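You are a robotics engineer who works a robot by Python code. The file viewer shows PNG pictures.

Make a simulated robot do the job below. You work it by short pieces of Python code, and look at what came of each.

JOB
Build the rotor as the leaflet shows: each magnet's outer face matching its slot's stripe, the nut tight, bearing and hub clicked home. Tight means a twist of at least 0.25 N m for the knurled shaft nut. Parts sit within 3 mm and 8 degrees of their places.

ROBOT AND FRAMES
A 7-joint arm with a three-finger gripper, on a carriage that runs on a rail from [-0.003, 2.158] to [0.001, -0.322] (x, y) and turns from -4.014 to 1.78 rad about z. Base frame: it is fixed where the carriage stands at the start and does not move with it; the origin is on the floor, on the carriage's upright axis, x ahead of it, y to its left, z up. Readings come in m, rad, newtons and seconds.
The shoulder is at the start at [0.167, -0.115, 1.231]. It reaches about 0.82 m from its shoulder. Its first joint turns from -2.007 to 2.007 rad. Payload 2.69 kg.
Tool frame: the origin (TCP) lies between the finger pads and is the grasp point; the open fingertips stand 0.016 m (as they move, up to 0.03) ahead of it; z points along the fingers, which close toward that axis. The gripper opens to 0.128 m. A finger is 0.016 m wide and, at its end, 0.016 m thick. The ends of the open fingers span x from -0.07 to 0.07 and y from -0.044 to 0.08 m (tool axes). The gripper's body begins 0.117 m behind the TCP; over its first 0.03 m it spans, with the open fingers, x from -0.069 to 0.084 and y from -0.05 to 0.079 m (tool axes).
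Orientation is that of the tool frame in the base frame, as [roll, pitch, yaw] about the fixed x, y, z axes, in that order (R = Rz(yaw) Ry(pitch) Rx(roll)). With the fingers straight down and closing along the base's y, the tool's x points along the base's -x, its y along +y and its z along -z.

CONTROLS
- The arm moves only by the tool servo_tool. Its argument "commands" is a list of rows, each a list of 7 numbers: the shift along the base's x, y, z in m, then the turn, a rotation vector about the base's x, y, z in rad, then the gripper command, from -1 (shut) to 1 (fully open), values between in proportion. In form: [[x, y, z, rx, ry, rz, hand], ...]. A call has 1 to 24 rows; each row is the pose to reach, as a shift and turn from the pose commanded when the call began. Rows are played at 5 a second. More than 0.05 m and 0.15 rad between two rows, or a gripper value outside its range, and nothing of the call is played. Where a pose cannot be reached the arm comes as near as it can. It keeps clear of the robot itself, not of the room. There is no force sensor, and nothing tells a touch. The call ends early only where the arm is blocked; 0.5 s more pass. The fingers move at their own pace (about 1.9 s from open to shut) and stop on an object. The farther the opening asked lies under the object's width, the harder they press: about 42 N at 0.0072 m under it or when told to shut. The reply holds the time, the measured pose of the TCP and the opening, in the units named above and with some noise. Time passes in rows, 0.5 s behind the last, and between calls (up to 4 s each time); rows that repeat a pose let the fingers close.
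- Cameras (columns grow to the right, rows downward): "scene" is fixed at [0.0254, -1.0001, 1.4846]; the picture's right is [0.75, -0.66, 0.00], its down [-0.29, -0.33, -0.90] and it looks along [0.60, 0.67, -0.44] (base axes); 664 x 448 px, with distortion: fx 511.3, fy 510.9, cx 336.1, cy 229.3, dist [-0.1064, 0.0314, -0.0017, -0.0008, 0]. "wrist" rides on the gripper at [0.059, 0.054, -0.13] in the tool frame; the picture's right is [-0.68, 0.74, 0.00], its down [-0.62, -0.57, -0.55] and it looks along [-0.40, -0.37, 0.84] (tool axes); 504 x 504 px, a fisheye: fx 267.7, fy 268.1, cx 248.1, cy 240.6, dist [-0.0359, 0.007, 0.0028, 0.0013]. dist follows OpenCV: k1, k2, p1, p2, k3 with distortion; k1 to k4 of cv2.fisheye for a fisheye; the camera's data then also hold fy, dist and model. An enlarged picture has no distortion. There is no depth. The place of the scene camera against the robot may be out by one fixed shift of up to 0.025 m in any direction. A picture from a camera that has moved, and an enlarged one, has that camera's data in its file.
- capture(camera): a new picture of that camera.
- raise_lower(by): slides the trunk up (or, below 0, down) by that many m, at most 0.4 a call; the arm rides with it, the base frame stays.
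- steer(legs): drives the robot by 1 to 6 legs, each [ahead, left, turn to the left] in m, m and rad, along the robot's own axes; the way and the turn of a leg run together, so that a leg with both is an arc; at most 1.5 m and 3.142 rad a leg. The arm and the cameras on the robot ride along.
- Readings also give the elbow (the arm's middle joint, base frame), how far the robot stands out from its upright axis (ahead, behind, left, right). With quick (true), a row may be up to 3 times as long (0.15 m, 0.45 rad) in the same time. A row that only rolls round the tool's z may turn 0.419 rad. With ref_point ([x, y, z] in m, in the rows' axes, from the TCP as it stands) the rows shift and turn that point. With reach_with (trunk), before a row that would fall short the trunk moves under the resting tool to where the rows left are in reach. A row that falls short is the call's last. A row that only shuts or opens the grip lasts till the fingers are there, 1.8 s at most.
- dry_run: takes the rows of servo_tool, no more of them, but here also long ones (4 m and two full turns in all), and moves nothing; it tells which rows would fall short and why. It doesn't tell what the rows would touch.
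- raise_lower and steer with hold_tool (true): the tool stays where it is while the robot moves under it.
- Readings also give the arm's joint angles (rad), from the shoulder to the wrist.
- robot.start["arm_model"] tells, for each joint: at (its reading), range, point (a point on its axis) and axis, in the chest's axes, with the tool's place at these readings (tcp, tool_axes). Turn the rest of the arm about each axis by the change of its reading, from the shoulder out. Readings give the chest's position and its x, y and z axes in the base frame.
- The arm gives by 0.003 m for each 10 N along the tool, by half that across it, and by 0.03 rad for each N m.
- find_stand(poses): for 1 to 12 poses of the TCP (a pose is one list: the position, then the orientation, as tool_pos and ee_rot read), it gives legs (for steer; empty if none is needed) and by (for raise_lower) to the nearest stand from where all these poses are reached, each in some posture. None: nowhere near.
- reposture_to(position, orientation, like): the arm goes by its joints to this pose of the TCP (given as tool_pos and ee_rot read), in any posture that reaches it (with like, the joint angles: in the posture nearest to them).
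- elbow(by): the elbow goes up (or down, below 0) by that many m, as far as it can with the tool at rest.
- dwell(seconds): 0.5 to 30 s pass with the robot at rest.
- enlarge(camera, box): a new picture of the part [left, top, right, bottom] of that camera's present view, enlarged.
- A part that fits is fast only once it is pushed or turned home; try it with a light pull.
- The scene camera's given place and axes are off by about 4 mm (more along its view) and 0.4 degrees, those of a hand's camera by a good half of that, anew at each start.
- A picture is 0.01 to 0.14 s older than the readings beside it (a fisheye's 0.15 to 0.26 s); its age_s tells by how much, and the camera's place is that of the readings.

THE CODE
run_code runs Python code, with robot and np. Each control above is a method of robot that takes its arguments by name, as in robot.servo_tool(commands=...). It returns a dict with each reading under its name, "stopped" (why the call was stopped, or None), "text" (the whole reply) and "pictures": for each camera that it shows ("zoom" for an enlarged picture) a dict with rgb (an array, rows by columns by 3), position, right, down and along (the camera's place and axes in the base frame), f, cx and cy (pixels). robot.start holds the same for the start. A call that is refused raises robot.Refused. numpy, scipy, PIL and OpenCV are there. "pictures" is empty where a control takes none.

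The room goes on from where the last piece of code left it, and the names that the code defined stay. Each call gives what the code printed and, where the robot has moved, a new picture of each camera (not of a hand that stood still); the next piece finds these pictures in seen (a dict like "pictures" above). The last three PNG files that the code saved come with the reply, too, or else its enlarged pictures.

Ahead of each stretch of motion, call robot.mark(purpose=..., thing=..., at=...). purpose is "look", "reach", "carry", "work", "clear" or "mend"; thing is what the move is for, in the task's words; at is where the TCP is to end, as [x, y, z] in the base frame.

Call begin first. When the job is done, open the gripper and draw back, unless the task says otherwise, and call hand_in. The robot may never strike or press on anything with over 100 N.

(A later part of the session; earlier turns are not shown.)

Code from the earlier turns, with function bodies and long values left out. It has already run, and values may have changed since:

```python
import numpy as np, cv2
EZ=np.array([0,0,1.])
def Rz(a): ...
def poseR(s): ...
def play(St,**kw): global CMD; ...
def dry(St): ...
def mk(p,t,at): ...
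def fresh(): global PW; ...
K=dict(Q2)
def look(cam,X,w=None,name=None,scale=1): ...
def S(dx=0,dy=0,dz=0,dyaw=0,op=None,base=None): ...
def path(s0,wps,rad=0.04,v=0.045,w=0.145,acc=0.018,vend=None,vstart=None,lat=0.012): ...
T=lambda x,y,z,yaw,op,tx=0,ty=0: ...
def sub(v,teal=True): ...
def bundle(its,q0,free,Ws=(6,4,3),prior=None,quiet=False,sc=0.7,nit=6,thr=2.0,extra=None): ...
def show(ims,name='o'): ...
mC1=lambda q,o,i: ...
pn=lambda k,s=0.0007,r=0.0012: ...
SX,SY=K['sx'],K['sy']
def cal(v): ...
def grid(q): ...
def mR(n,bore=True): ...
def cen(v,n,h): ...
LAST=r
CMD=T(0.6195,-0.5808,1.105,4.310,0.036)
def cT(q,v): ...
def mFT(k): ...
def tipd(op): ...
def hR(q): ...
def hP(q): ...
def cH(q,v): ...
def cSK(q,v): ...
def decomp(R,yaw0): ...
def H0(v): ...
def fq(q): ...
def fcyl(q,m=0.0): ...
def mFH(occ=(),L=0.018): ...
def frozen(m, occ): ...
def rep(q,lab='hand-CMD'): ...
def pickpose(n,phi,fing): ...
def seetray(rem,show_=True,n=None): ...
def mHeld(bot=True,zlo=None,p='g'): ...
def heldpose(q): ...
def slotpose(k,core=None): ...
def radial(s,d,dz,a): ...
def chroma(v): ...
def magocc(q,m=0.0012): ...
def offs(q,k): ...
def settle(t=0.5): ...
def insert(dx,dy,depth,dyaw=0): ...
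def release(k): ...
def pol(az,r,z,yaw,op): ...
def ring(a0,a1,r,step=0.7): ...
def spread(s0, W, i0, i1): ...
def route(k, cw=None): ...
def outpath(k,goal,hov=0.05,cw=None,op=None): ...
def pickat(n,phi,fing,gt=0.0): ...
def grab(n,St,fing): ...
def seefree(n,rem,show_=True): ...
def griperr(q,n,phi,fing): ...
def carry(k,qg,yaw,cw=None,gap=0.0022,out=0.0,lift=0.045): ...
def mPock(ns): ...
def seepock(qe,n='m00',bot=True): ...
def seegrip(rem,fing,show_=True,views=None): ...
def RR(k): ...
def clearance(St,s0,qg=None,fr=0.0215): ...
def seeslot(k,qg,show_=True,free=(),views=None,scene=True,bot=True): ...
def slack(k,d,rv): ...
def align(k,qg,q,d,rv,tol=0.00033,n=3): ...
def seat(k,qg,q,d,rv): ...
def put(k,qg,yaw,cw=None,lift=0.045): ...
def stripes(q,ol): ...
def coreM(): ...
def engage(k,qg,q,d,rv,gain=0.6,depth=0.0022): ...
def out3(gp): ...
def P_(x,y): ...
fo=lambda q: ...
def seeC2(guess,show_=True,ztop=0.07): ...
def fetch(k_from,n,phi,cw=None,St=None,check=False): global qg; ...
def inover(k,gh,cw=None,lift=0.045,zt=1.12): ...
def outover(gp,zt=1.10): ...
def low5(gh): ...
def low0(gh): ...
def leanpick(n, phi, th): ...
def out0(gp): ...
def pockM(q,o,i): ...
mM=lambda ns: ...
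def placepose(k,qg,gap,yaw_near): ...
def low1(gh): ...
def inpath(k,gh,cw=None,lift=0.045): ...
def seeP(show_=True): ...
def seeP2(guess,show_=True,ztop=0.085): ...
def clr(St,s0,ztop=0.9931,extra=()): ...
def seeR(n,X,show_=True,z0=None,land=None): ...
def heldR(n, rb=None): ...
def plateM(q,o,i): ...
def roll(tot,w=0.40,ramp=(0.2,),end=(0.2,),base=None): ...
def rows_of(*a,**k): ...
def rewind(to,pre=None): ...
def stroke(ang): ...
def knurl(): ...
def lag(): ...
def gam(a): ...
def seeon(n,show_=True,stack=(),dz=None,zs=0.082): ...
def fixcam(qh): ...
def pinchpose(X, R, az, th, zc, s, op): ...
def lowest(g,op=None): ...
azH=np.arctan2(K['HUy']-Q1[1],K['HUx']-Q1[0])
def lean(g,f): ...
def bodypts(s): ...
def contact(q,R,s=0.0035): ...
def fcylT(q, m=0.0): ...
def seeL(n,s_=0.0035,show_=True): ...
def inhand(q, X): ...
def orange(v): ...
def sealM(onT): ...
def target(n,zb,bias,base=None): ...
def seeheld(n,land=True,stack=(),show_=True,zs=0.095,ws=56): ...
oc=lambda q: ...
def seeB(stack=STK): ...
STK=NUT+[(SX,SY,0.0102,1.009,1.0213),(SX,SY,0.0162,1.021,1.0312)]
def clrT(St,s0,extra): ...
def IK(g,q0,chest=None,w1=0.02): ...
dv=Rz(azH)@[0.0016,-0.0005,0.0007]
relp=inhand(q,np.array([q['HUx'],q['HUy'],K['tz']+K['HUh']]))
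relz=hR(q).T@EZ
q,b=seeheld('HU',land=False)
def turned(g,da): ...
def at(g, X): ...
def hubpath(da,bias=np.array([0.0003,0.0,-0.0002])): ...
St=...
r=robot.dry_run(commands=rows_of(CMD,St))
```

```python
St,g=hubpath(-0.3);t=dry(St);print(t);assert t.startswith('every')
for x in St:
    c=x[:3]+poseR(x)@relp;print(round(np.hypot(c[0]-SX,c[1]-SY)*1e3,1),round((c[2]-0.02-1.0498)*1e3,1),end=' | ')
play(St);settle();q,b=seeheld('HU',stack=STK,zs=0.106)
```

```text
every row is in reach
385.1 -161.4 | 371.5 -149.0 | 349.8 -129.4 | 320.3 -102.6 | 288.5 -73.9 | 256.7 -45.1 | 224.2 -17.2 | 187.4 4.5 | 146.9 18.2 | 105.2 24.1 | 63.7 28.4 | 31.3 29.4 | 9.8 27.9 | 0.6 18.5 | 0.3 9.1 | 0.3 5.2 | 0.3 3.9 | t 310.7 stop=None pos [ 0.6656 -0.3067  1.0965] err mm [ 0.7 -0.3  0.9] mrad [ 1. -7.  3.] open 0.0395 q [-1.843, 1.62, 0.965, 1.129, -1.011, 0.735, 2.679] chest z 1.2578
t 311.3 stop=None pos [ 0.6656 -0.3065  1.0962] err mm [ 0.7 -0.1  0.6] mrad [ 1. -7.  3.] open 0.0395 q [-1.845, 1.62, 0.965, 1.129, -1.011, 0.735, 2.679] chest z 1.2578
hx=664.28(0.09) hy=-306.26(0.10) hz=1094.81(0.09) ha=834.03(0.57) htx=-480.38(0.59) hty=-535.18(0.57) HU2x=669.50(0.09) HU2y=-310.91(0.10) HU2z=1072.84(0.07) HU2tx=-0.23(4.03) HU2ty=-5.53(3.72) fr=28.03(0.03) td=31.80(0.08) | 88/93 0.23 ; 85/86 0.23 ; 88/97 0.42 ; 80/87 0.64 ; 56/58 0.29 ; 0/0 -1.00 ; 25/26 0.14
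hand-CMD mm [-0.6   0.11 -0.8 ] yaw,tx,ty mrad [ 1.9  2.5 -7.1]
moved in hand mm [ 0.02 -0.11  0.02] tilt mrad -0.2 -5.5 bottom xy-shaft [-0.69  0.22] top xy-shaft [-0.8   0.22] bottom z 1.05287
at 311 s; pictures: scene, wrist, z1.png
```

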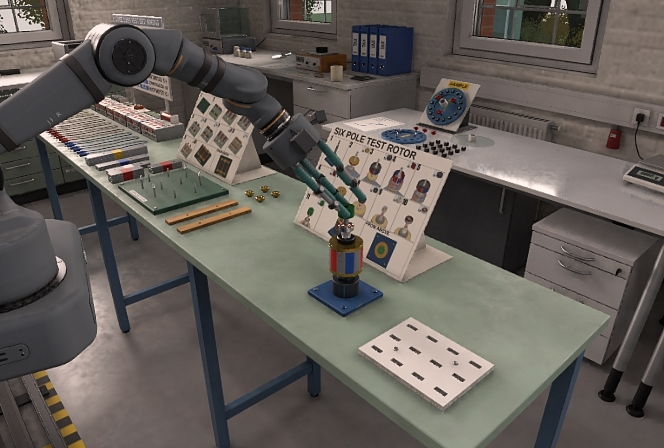

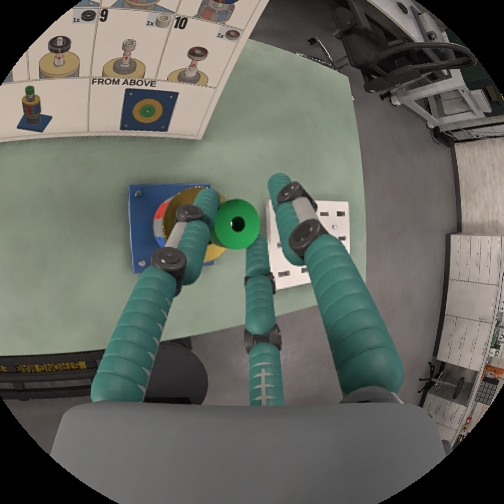

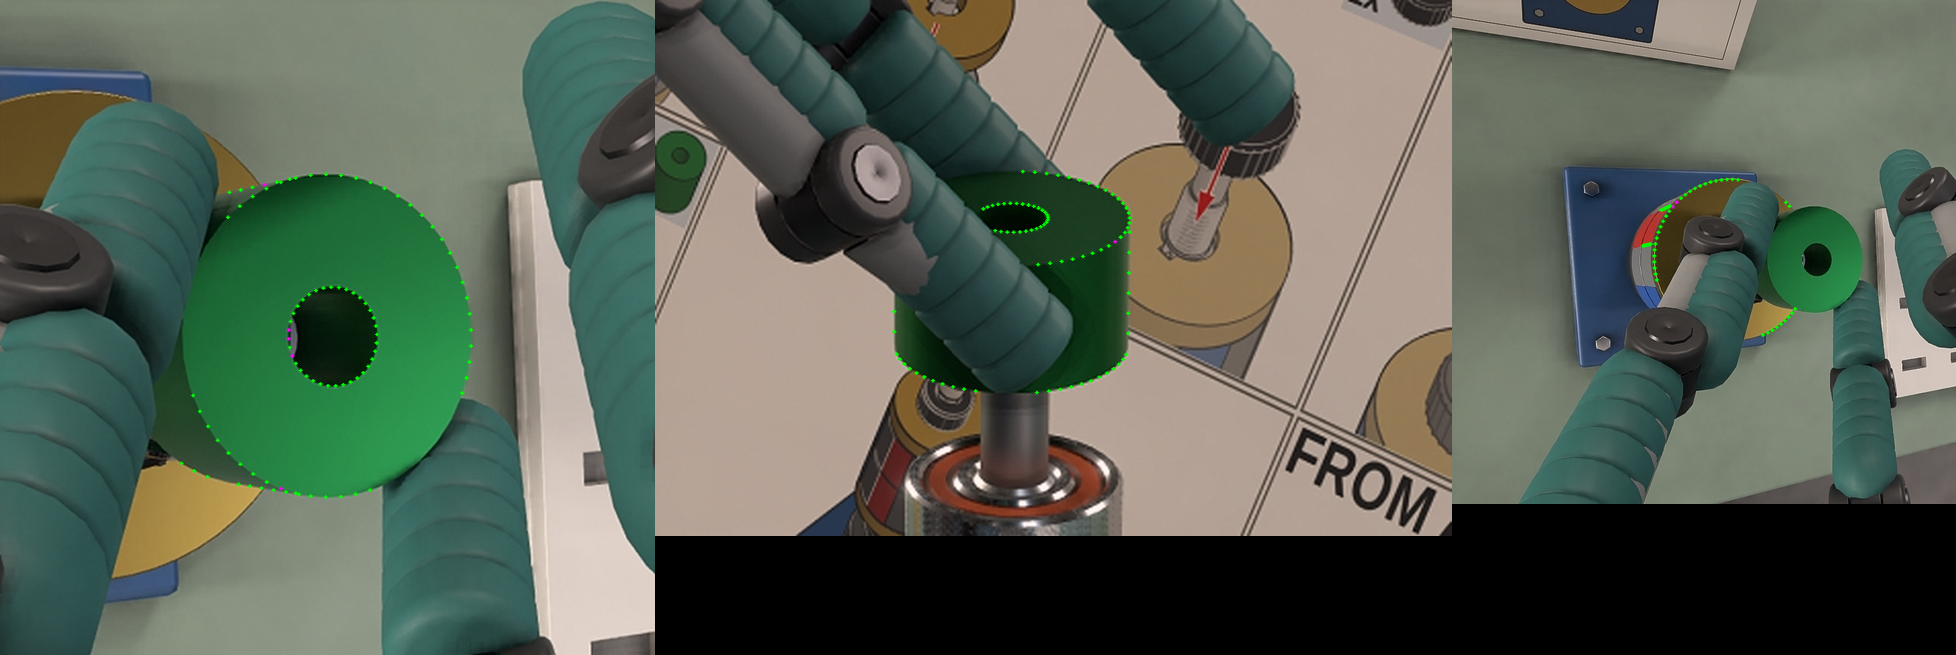

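```python
D=b[2]-1.0463
play([S(0.00045,-0.00015,-D*f) for f in(0.2,0.45,0.75,1,1)]);fresh();q,b=seeheld('HU',stack=STK,zs=0.106)
```

```text
t 312.4 stop=None pos [ 0.6657 -0.306   1.0886] err mm [ 0.4  0.5 -0.4] mrad [ 1. -7.  3.] open 0.0395 q [-1.85, 1.627, 0.983, 1.124, -1.021, 0.726, 2.698] chest z 1.2578
hx=664.73(0.09) hy=-306.50(0.10) hz=1088.02(0.09) ha=833.90(0.57) htx=-480.40(0.59) hty=-534.75(0.57) HU2x=669.94(0.09) HU2y=-311.11(0.09) HU2z=1066.12(0.06) HU2tx=0.53(4.03) HU2ty=-6.29(3.68) fr=28.03(0.03) td=31.73(0.08) | 92/93 0.17 ; 84/86 0.19 ; 88/95 0.47 ; 80/86 0.57 ; 51/60 0.27 ; 0/0 -1.00 ; 8/9 0.99
hand-CMD mm [-0.6   0.03 -1.02] yaw,tx,ty mrad [ 1.7  2.5 -6.6]
moved in hand mm [ 0.04 -0.09 -0.06] tilt mrad 0.5 -6.3 bottom xy-shaft [-0.24  0.03] top xy-shaft [-0.37  0.02] bottom z 1.04614
at 312 s; pictures: scene, wrist, z1.png
```

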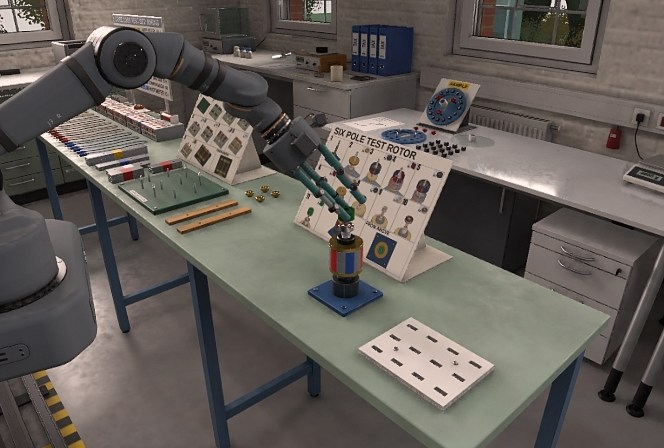

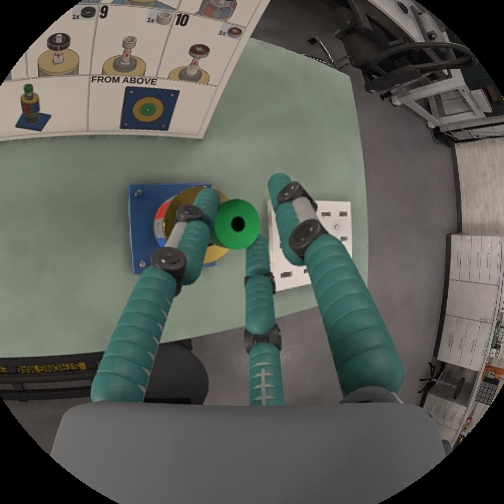

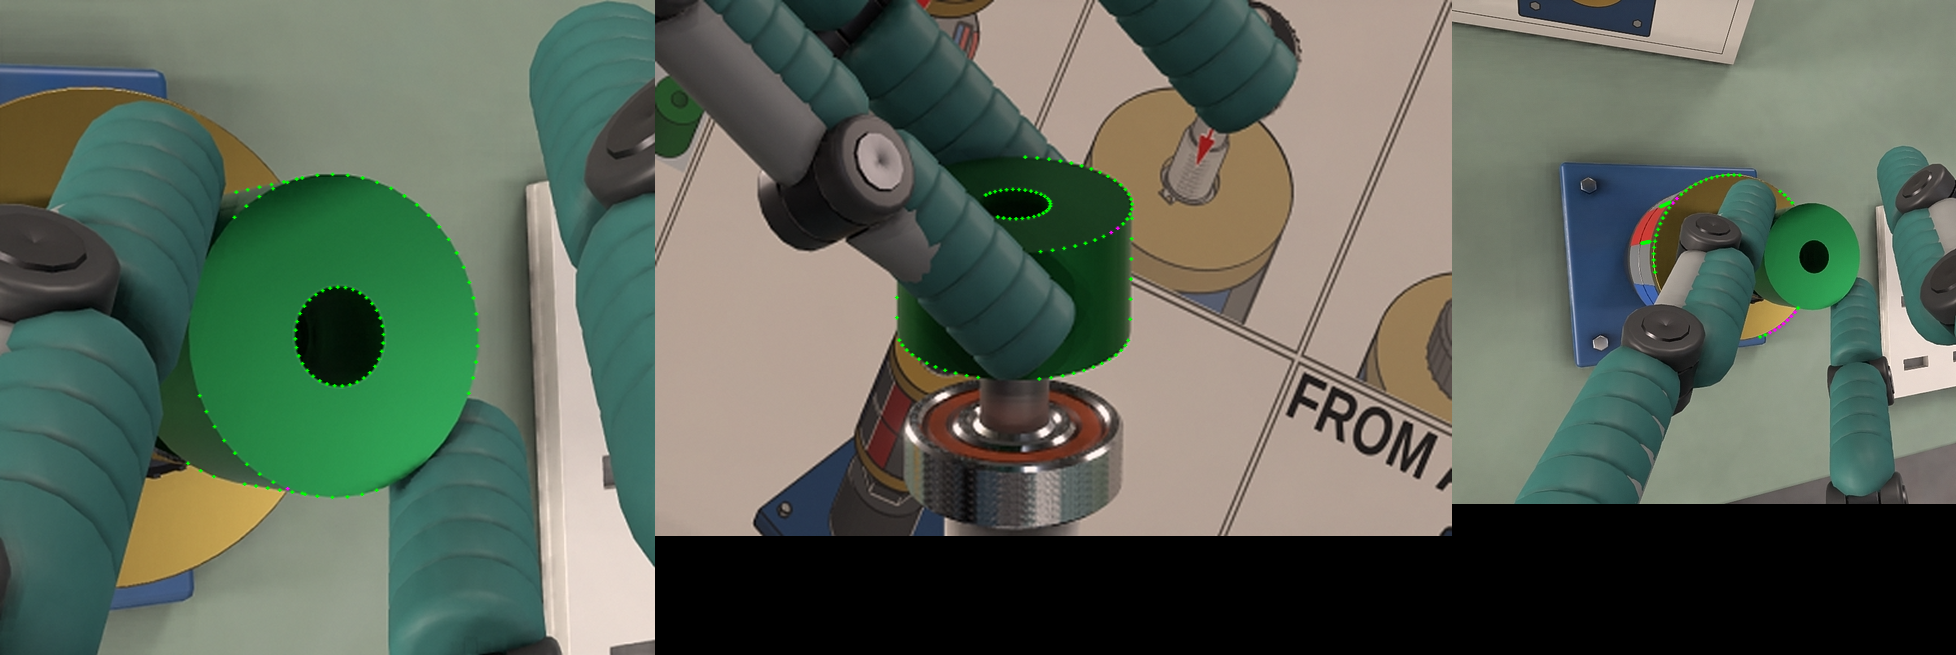

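```python
D=b[2]-1.0308
play([S(0.00015,0,-D*f) for f in(0.2,0.5,0.78,0.94,1,1)]);fresh();q,b=seeheld('HU',stack=STK,zs=0.13)
```

```text
t 313.9 stop=None pos [ 0.6659 -0.3066  1.0763] err mm [ 0.4 -0.1  2.6] mrad [ 0. -0.  2.] open 0.0395 q [-1.847, 1.621, 1.016, 1.11, -1.03, 0.717, 2.716] chest z 1.2589
hx=665.45(0.09) hy=-306.18(0.10) hz=1074.89(0.09) ha=833.95(0.57) htx=-480.95(0.59) hty=-529.20(0.57) HU2x=670.54(0.09) HU2y=-310.90(0.09) HU2z=1052.85(0.06) HU2tx=1.41(3.96) HU2ty=-0.78(3.67) fr=28.01(0.03) td=31.72(0.08) | 87/93 0.19 ; 83/87 0.16 ; 82/96 0.54 ; 79/85 0.65 ; 67/69 0.55 ; 0/0 -1.00 ; 0/0 -1.00
hand-CMD mm [-0.03  0.35  1.18] yaw,tx,ty mrad [ 1.8  1.9 -1.1]
moved in hand mm [-0.03 -0.11  0.07] tilt mrad 1.4 -0.8 bottom xy-shaft [0.25 0.26] top xy-shaft [0.24 0.24] bottom z 1.03287
at 314 s; pictures: scene, wrist, z1.png
```

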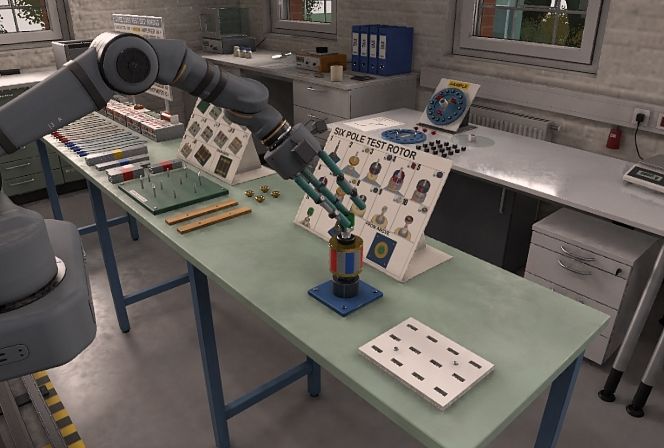

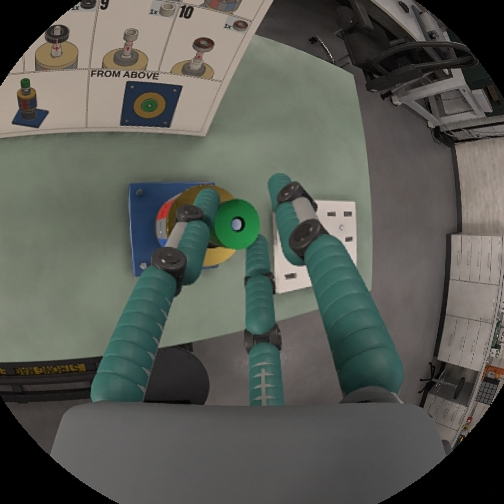

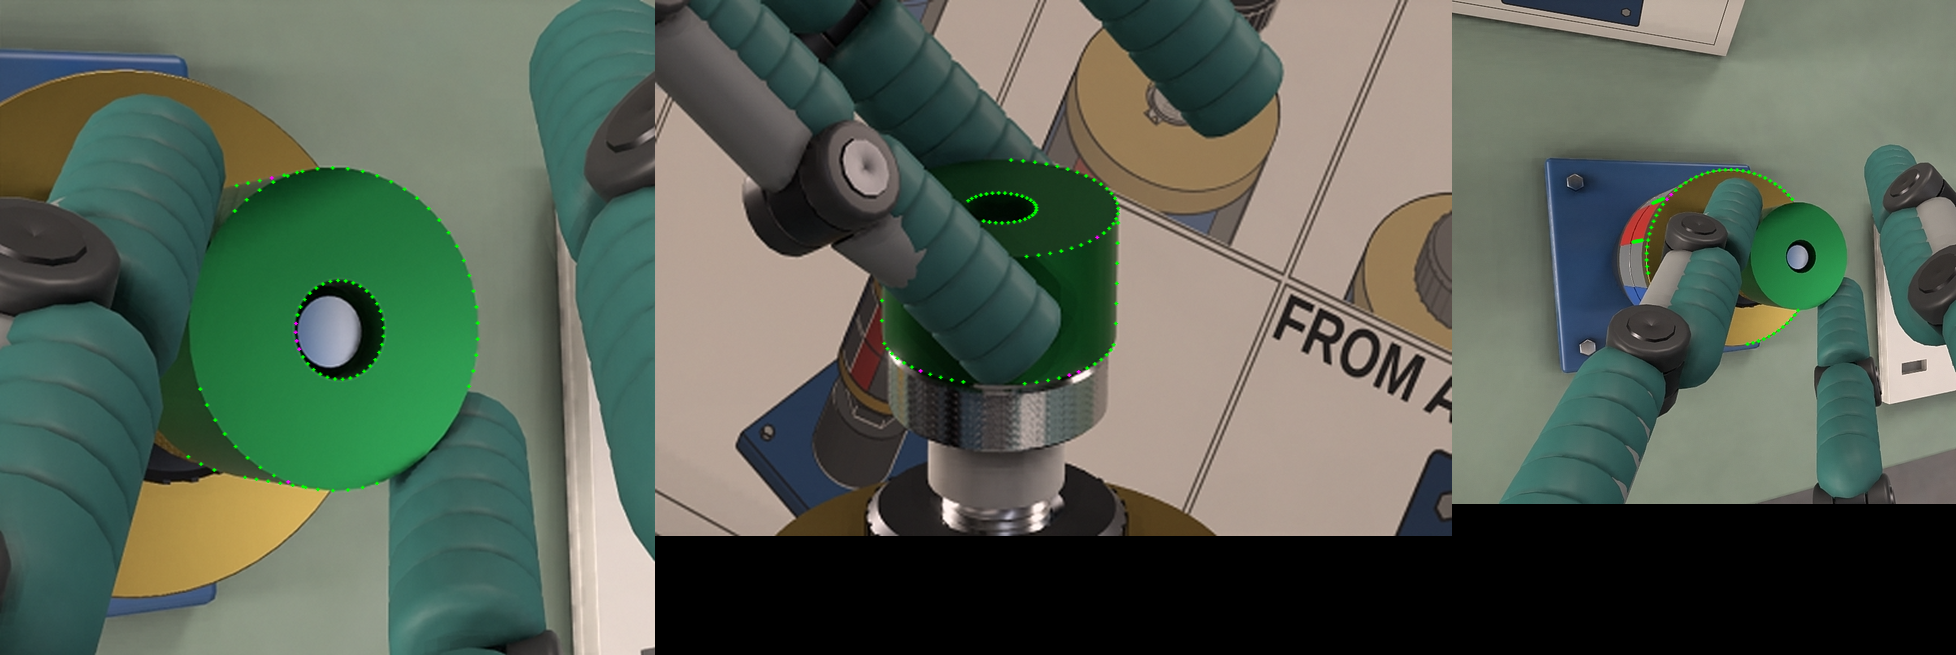

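```python
azP=CMD[3]-np.pi/2;u=np.array([np.cos(azP),np.sin(azP)]);Z0H=CMD.copy();zb0=b[2]
mk('work','green hub',S(dz=0.0))
play([S(*(u*0.28*d),-d) for d in(0.0016,0.0033,0.005,0.0062,0.0062)]);fresh();q,b=seeheld('HU',stack=STK,zs=0.13);print('went down mm',(zb0-b[2])*1e3)
```

```text
t 314.9 stop=None pos [ 0.6659 -0.3073  1.0745] err mm [-0.9  0.4  7. ] mrad [-1. -3.  2.] open 0.0395 q [-1.85, 1.625, 1.023, 1.105, -1.038, 0.714, 2.724] chest z 1.2592
hx=665.03(0.09) hy=-306.61(0.10) hz=1073.91(0.09) ha=834.55(0.57) htx=-481.98(0.59) hty=-532.69(0.57) HU2x=670.21(0.09) HU2y=-311.34(0.09) HU2z=1051.93(0.07) HU2tx=1.36(4.00) HU2ty=1.51(3.94) fr=28.00(0.03) td=31.76(0.08) | 90/93 0.19 ; 76/87 0.25 ; 90/96 0.47 ; 80/86 0.59 ; 63/69 0.57 ; 0/0 -1.00 ; 0/0 -1.00
hand-CMD mm [-1.74  1.08  6.4 ] yaw,tx,ty mrad [ 2.4  0.9 -4.6]
moved in hand mm [-0.   -0.08  0.04] tilt mrad 1.4 1.5 bottom xy-shaft [-0.13 -0.18] top xy-shaft [-0.1  -0.21] bottom z 1.03195
went down mm 0.9196775942232893
at 315 s; pictures: scene, wrist, z1.png
```

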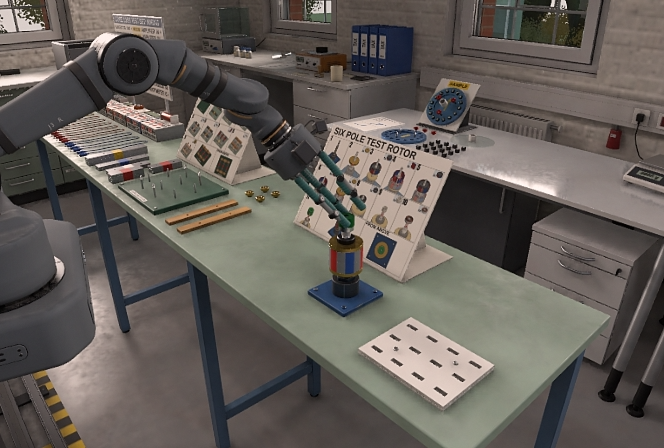

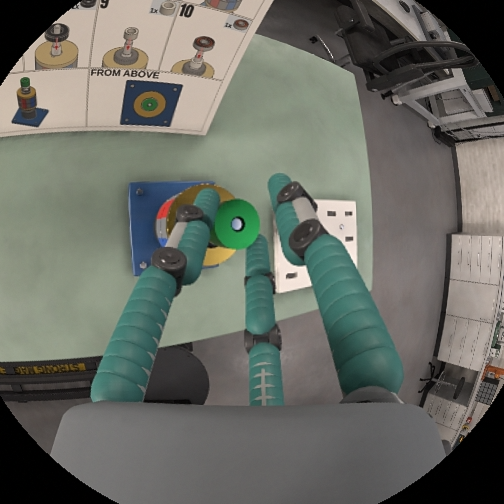

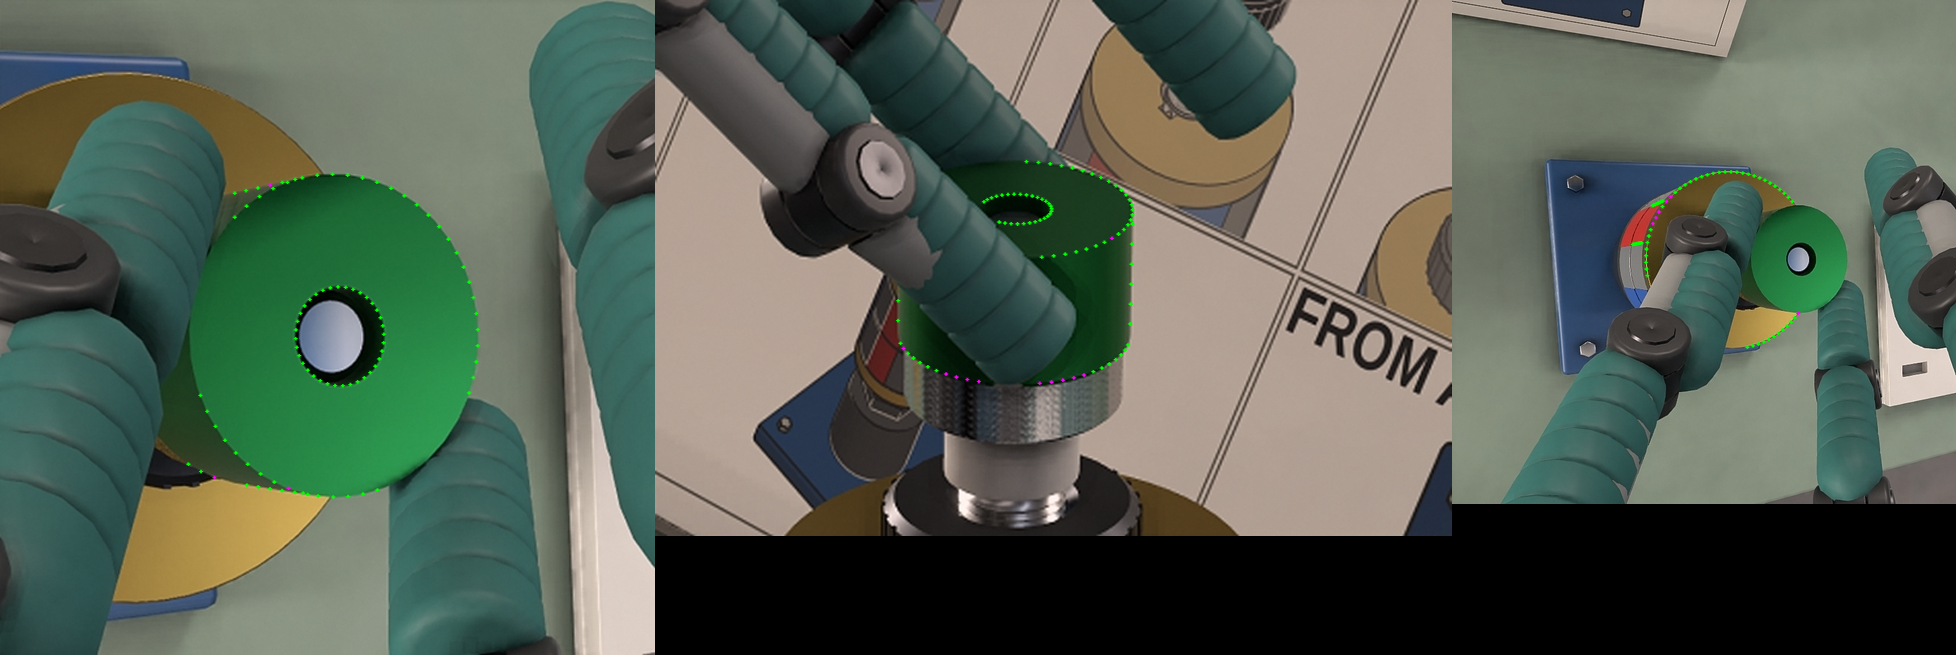

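```python
zb0=b[2]
play([S(*(-u*0.0025*f),0.0098*f) for f in(0.4,0.75,1,1)]);fresh();q,b=seeheld('HU',stack=STK,zs=0.13);print('rose mm',(b[2]-zb0)*1e3)
```

```text
t 315.8 stop=None pos [ 0.6661 -0.3074  1.0745] err mm [ 1.2 -1.4 -2.8] mrad [2. 1. 0.] open 0.0395 q [-1.852, 1.627, 1.012, 1.114, -1.028, 0.716, 2.716] chest z 1.2579
hx=665.16(0.09) hy=-306.73(0.11) hz=1073.96(0.09) ha=832.62(0.57) htx=-479.51(0.59) hty=-527.08(0.57) HU2x=670.19(0.09) HU2y=-311.35(0.10) HU2z=1051.96(0.07) HU2tx=1.23(4.03) HU2ty=3.02(3.90) fr=28.01(0.03) td=31.76(0.08) | 92/93 0.20 ; 75/87 0.24 ; 91/96 0.47 ; 81/86 0.60 ; 59/69 0.69 ; 0/0 -1.00 ; 0/0 -1.00
hand-CMD mm [ 0.24 -0.72 -3.34] yaw,tx,ty mrad [0.5 3.4 1. ]
moved in hand mm [ 0.01 -0.12 -0.  ] tilt mrad 1.2 3.0 bottom xy-shaft [-0.17 -0.2 ] top xy-shaft [-0.11 -0.22] bottom z 1.03198
rose mm 0.029824197389283214
at 316 s; pictures: scene, wrist, z1.png
```

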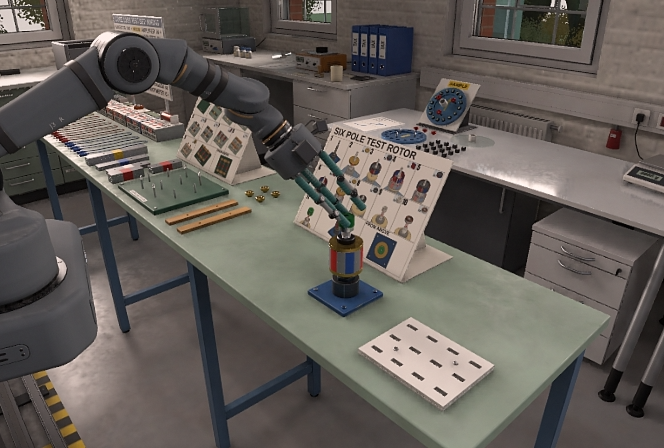

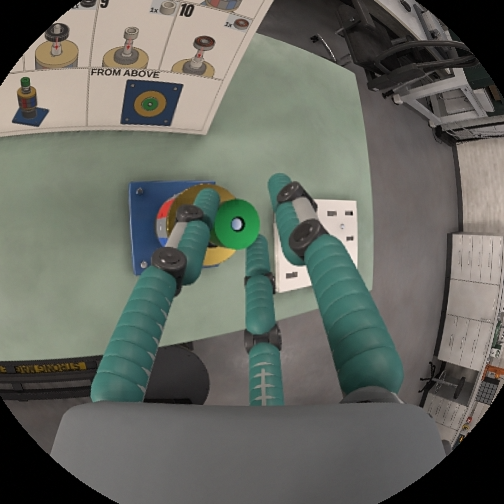

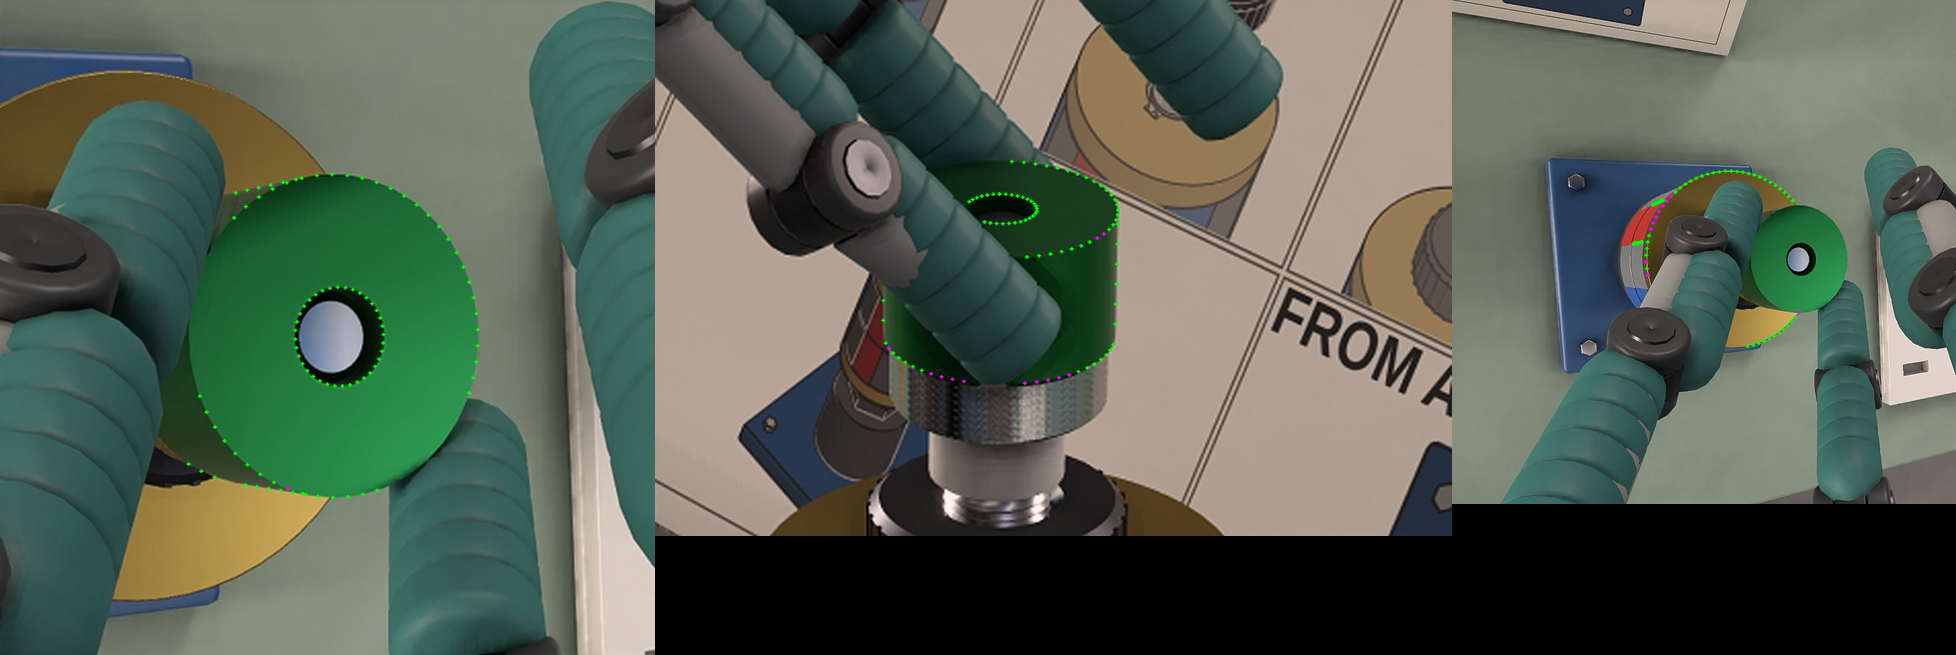

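```python
s1=S(op=0.052)
g=S(-0.02,0.0,0.125,op=0.09);g[4:6]*=0.8
St=path(s1,[S(dz=0.045,op=0.062,base=s1),g],rad=[0.02],vstart=(0.014,0.008),vend=(0.015,0.012),tail=0.002)
t=dry(St);c=clrT(St,s1,STK+[(SX,SY,0.017,1.032,1.052)]);print(len(St),t,c);assert t.startswith('every') and c.min()>1.5
mk('clear','green hub',g);play(np.vstack([s1,St]));settle()
s=look('scene',np.array([SX,SY,0.985]),100);s2=look('scene',np.array([SX,SY,1.025]),50);w=look('wrist',np.array([SX,SY,1.02]),110)
qq=dict(K,HU2x=SX,HU2y=SY,HU2z=1.052,HU2a=0,HU2tx=0,HU2ty=0);I=[(sub(s2),heldR('HU'),cSK)]
qq=bundle(I,qq,['HU2'+a for a in('x','y','z','tx','ty')],(5,3,3),prior={'HU2x':(SX,0.0002),'HU2y':(SY,0.0002)})
show([s.rgb,s2.rgb,w.rgb],'z1')
```

```text
7 every row is in reach [  4.1   4.8  13.   40.1  68.8  91.2 104.1 109.8]
t 318.3 stop=None pos [ 0.6457 -0.3065  1.2025] err mm [ 0.8 -0.5  0.2] mrad [ 3. -1.  0.] open 0.0899 q [-1.574, 1.389, 0.667, 1.159, -0.735, 1.059, 2.178] chest z 1.2581
t 318.8 stop=None pos [ 0.6457 -0.3065  1.2028] err mm [ 0.8 -0.5  0.5] mrad [ 3. -1.  0.] open 0.0899 q [-1.574, 1.389, 0.667, 1.157, -0.735, 1.059, 2.178] chest z 1.2581
HU2x=670.35(0.07) HU2y=-311.17(0.08) HU2z=1051.79(0.06) HU2tx=1.32(3.17) HU2ty=-0.02(3.28) | 119/135 0.22
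at 319 s; pictures: scene, wrist, z1.png
```

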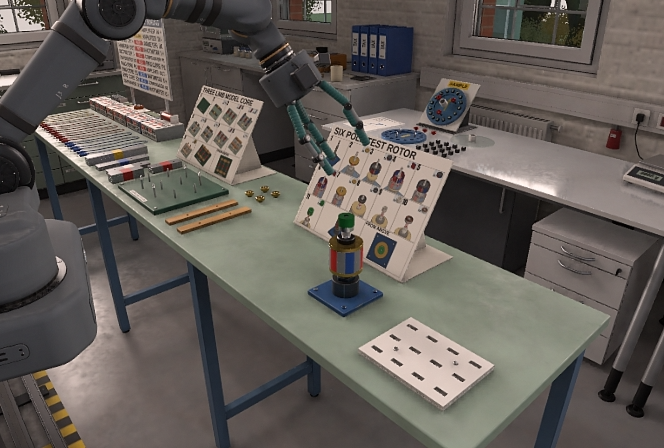

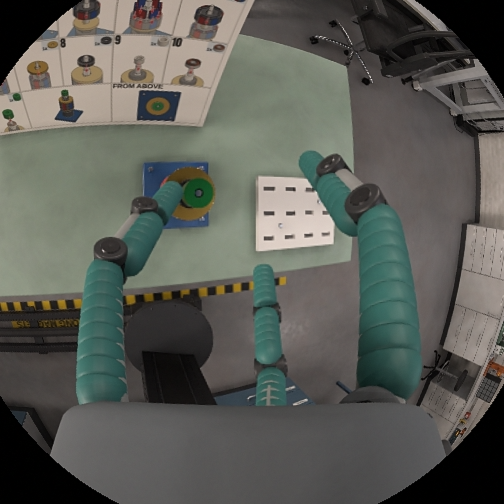

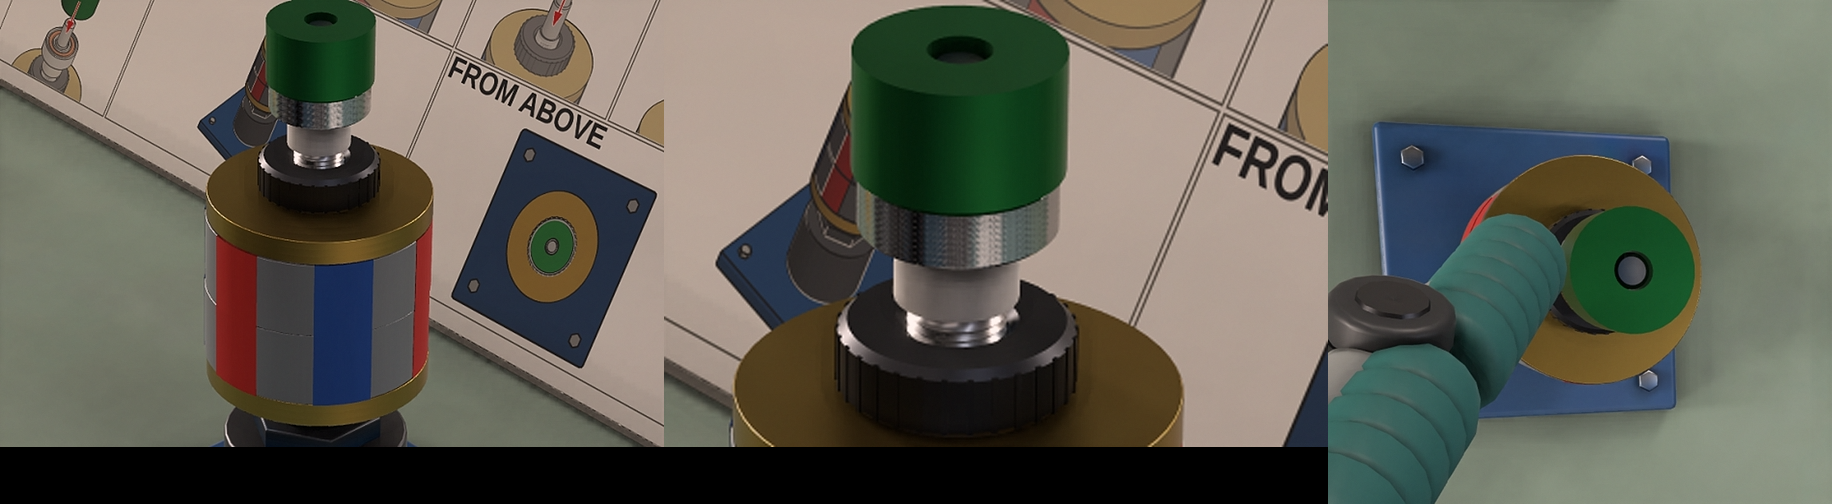

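```python
a=robot.enlarge(camera='wrist',box=[36,78,100,142])['pictures']['zoom']['rgb']
b_=robot.enlarge(camera='scene',box=[288,120,460,290])['pictures']['zoom']['rgb']
c_=robot.enlarge(camera='scene',box=[300,200,400,320])['pictures']['zoom']['rgb']
show([a,b_,c_],'z1')
```

```text
at 319 s; pictures: z1.png
```

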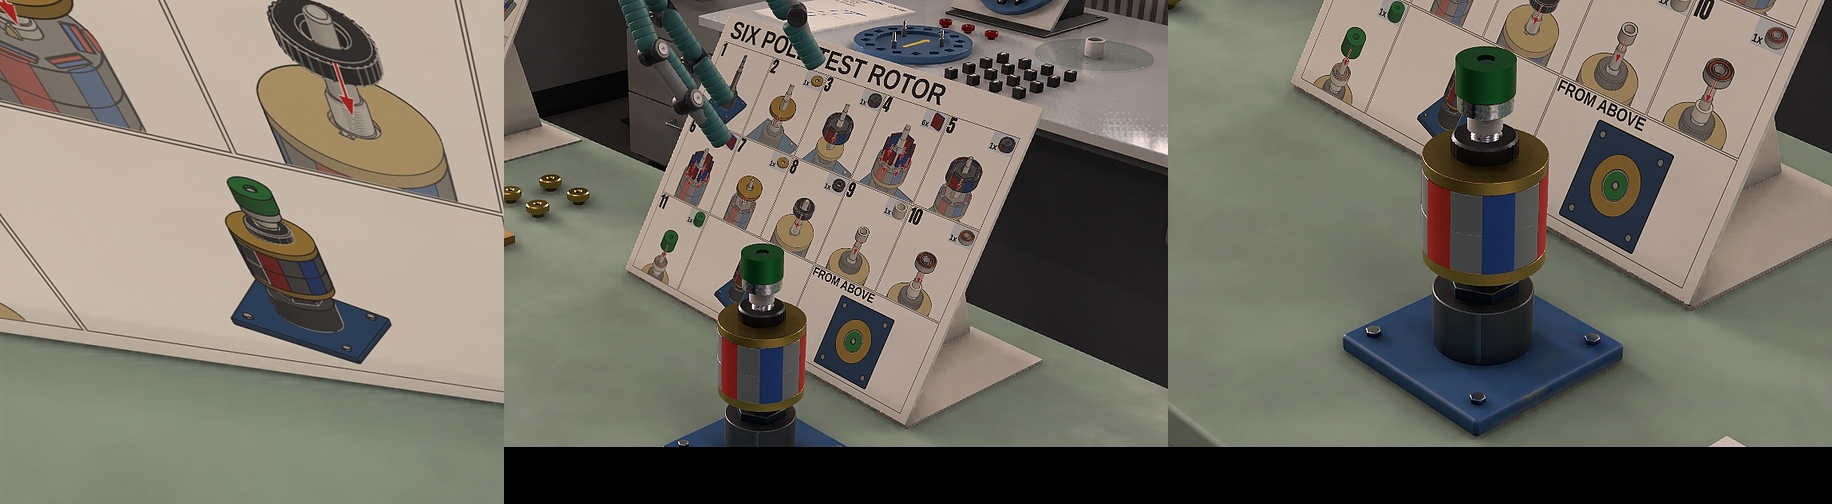

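Request:
hand_in()

```text
Handed in.
```

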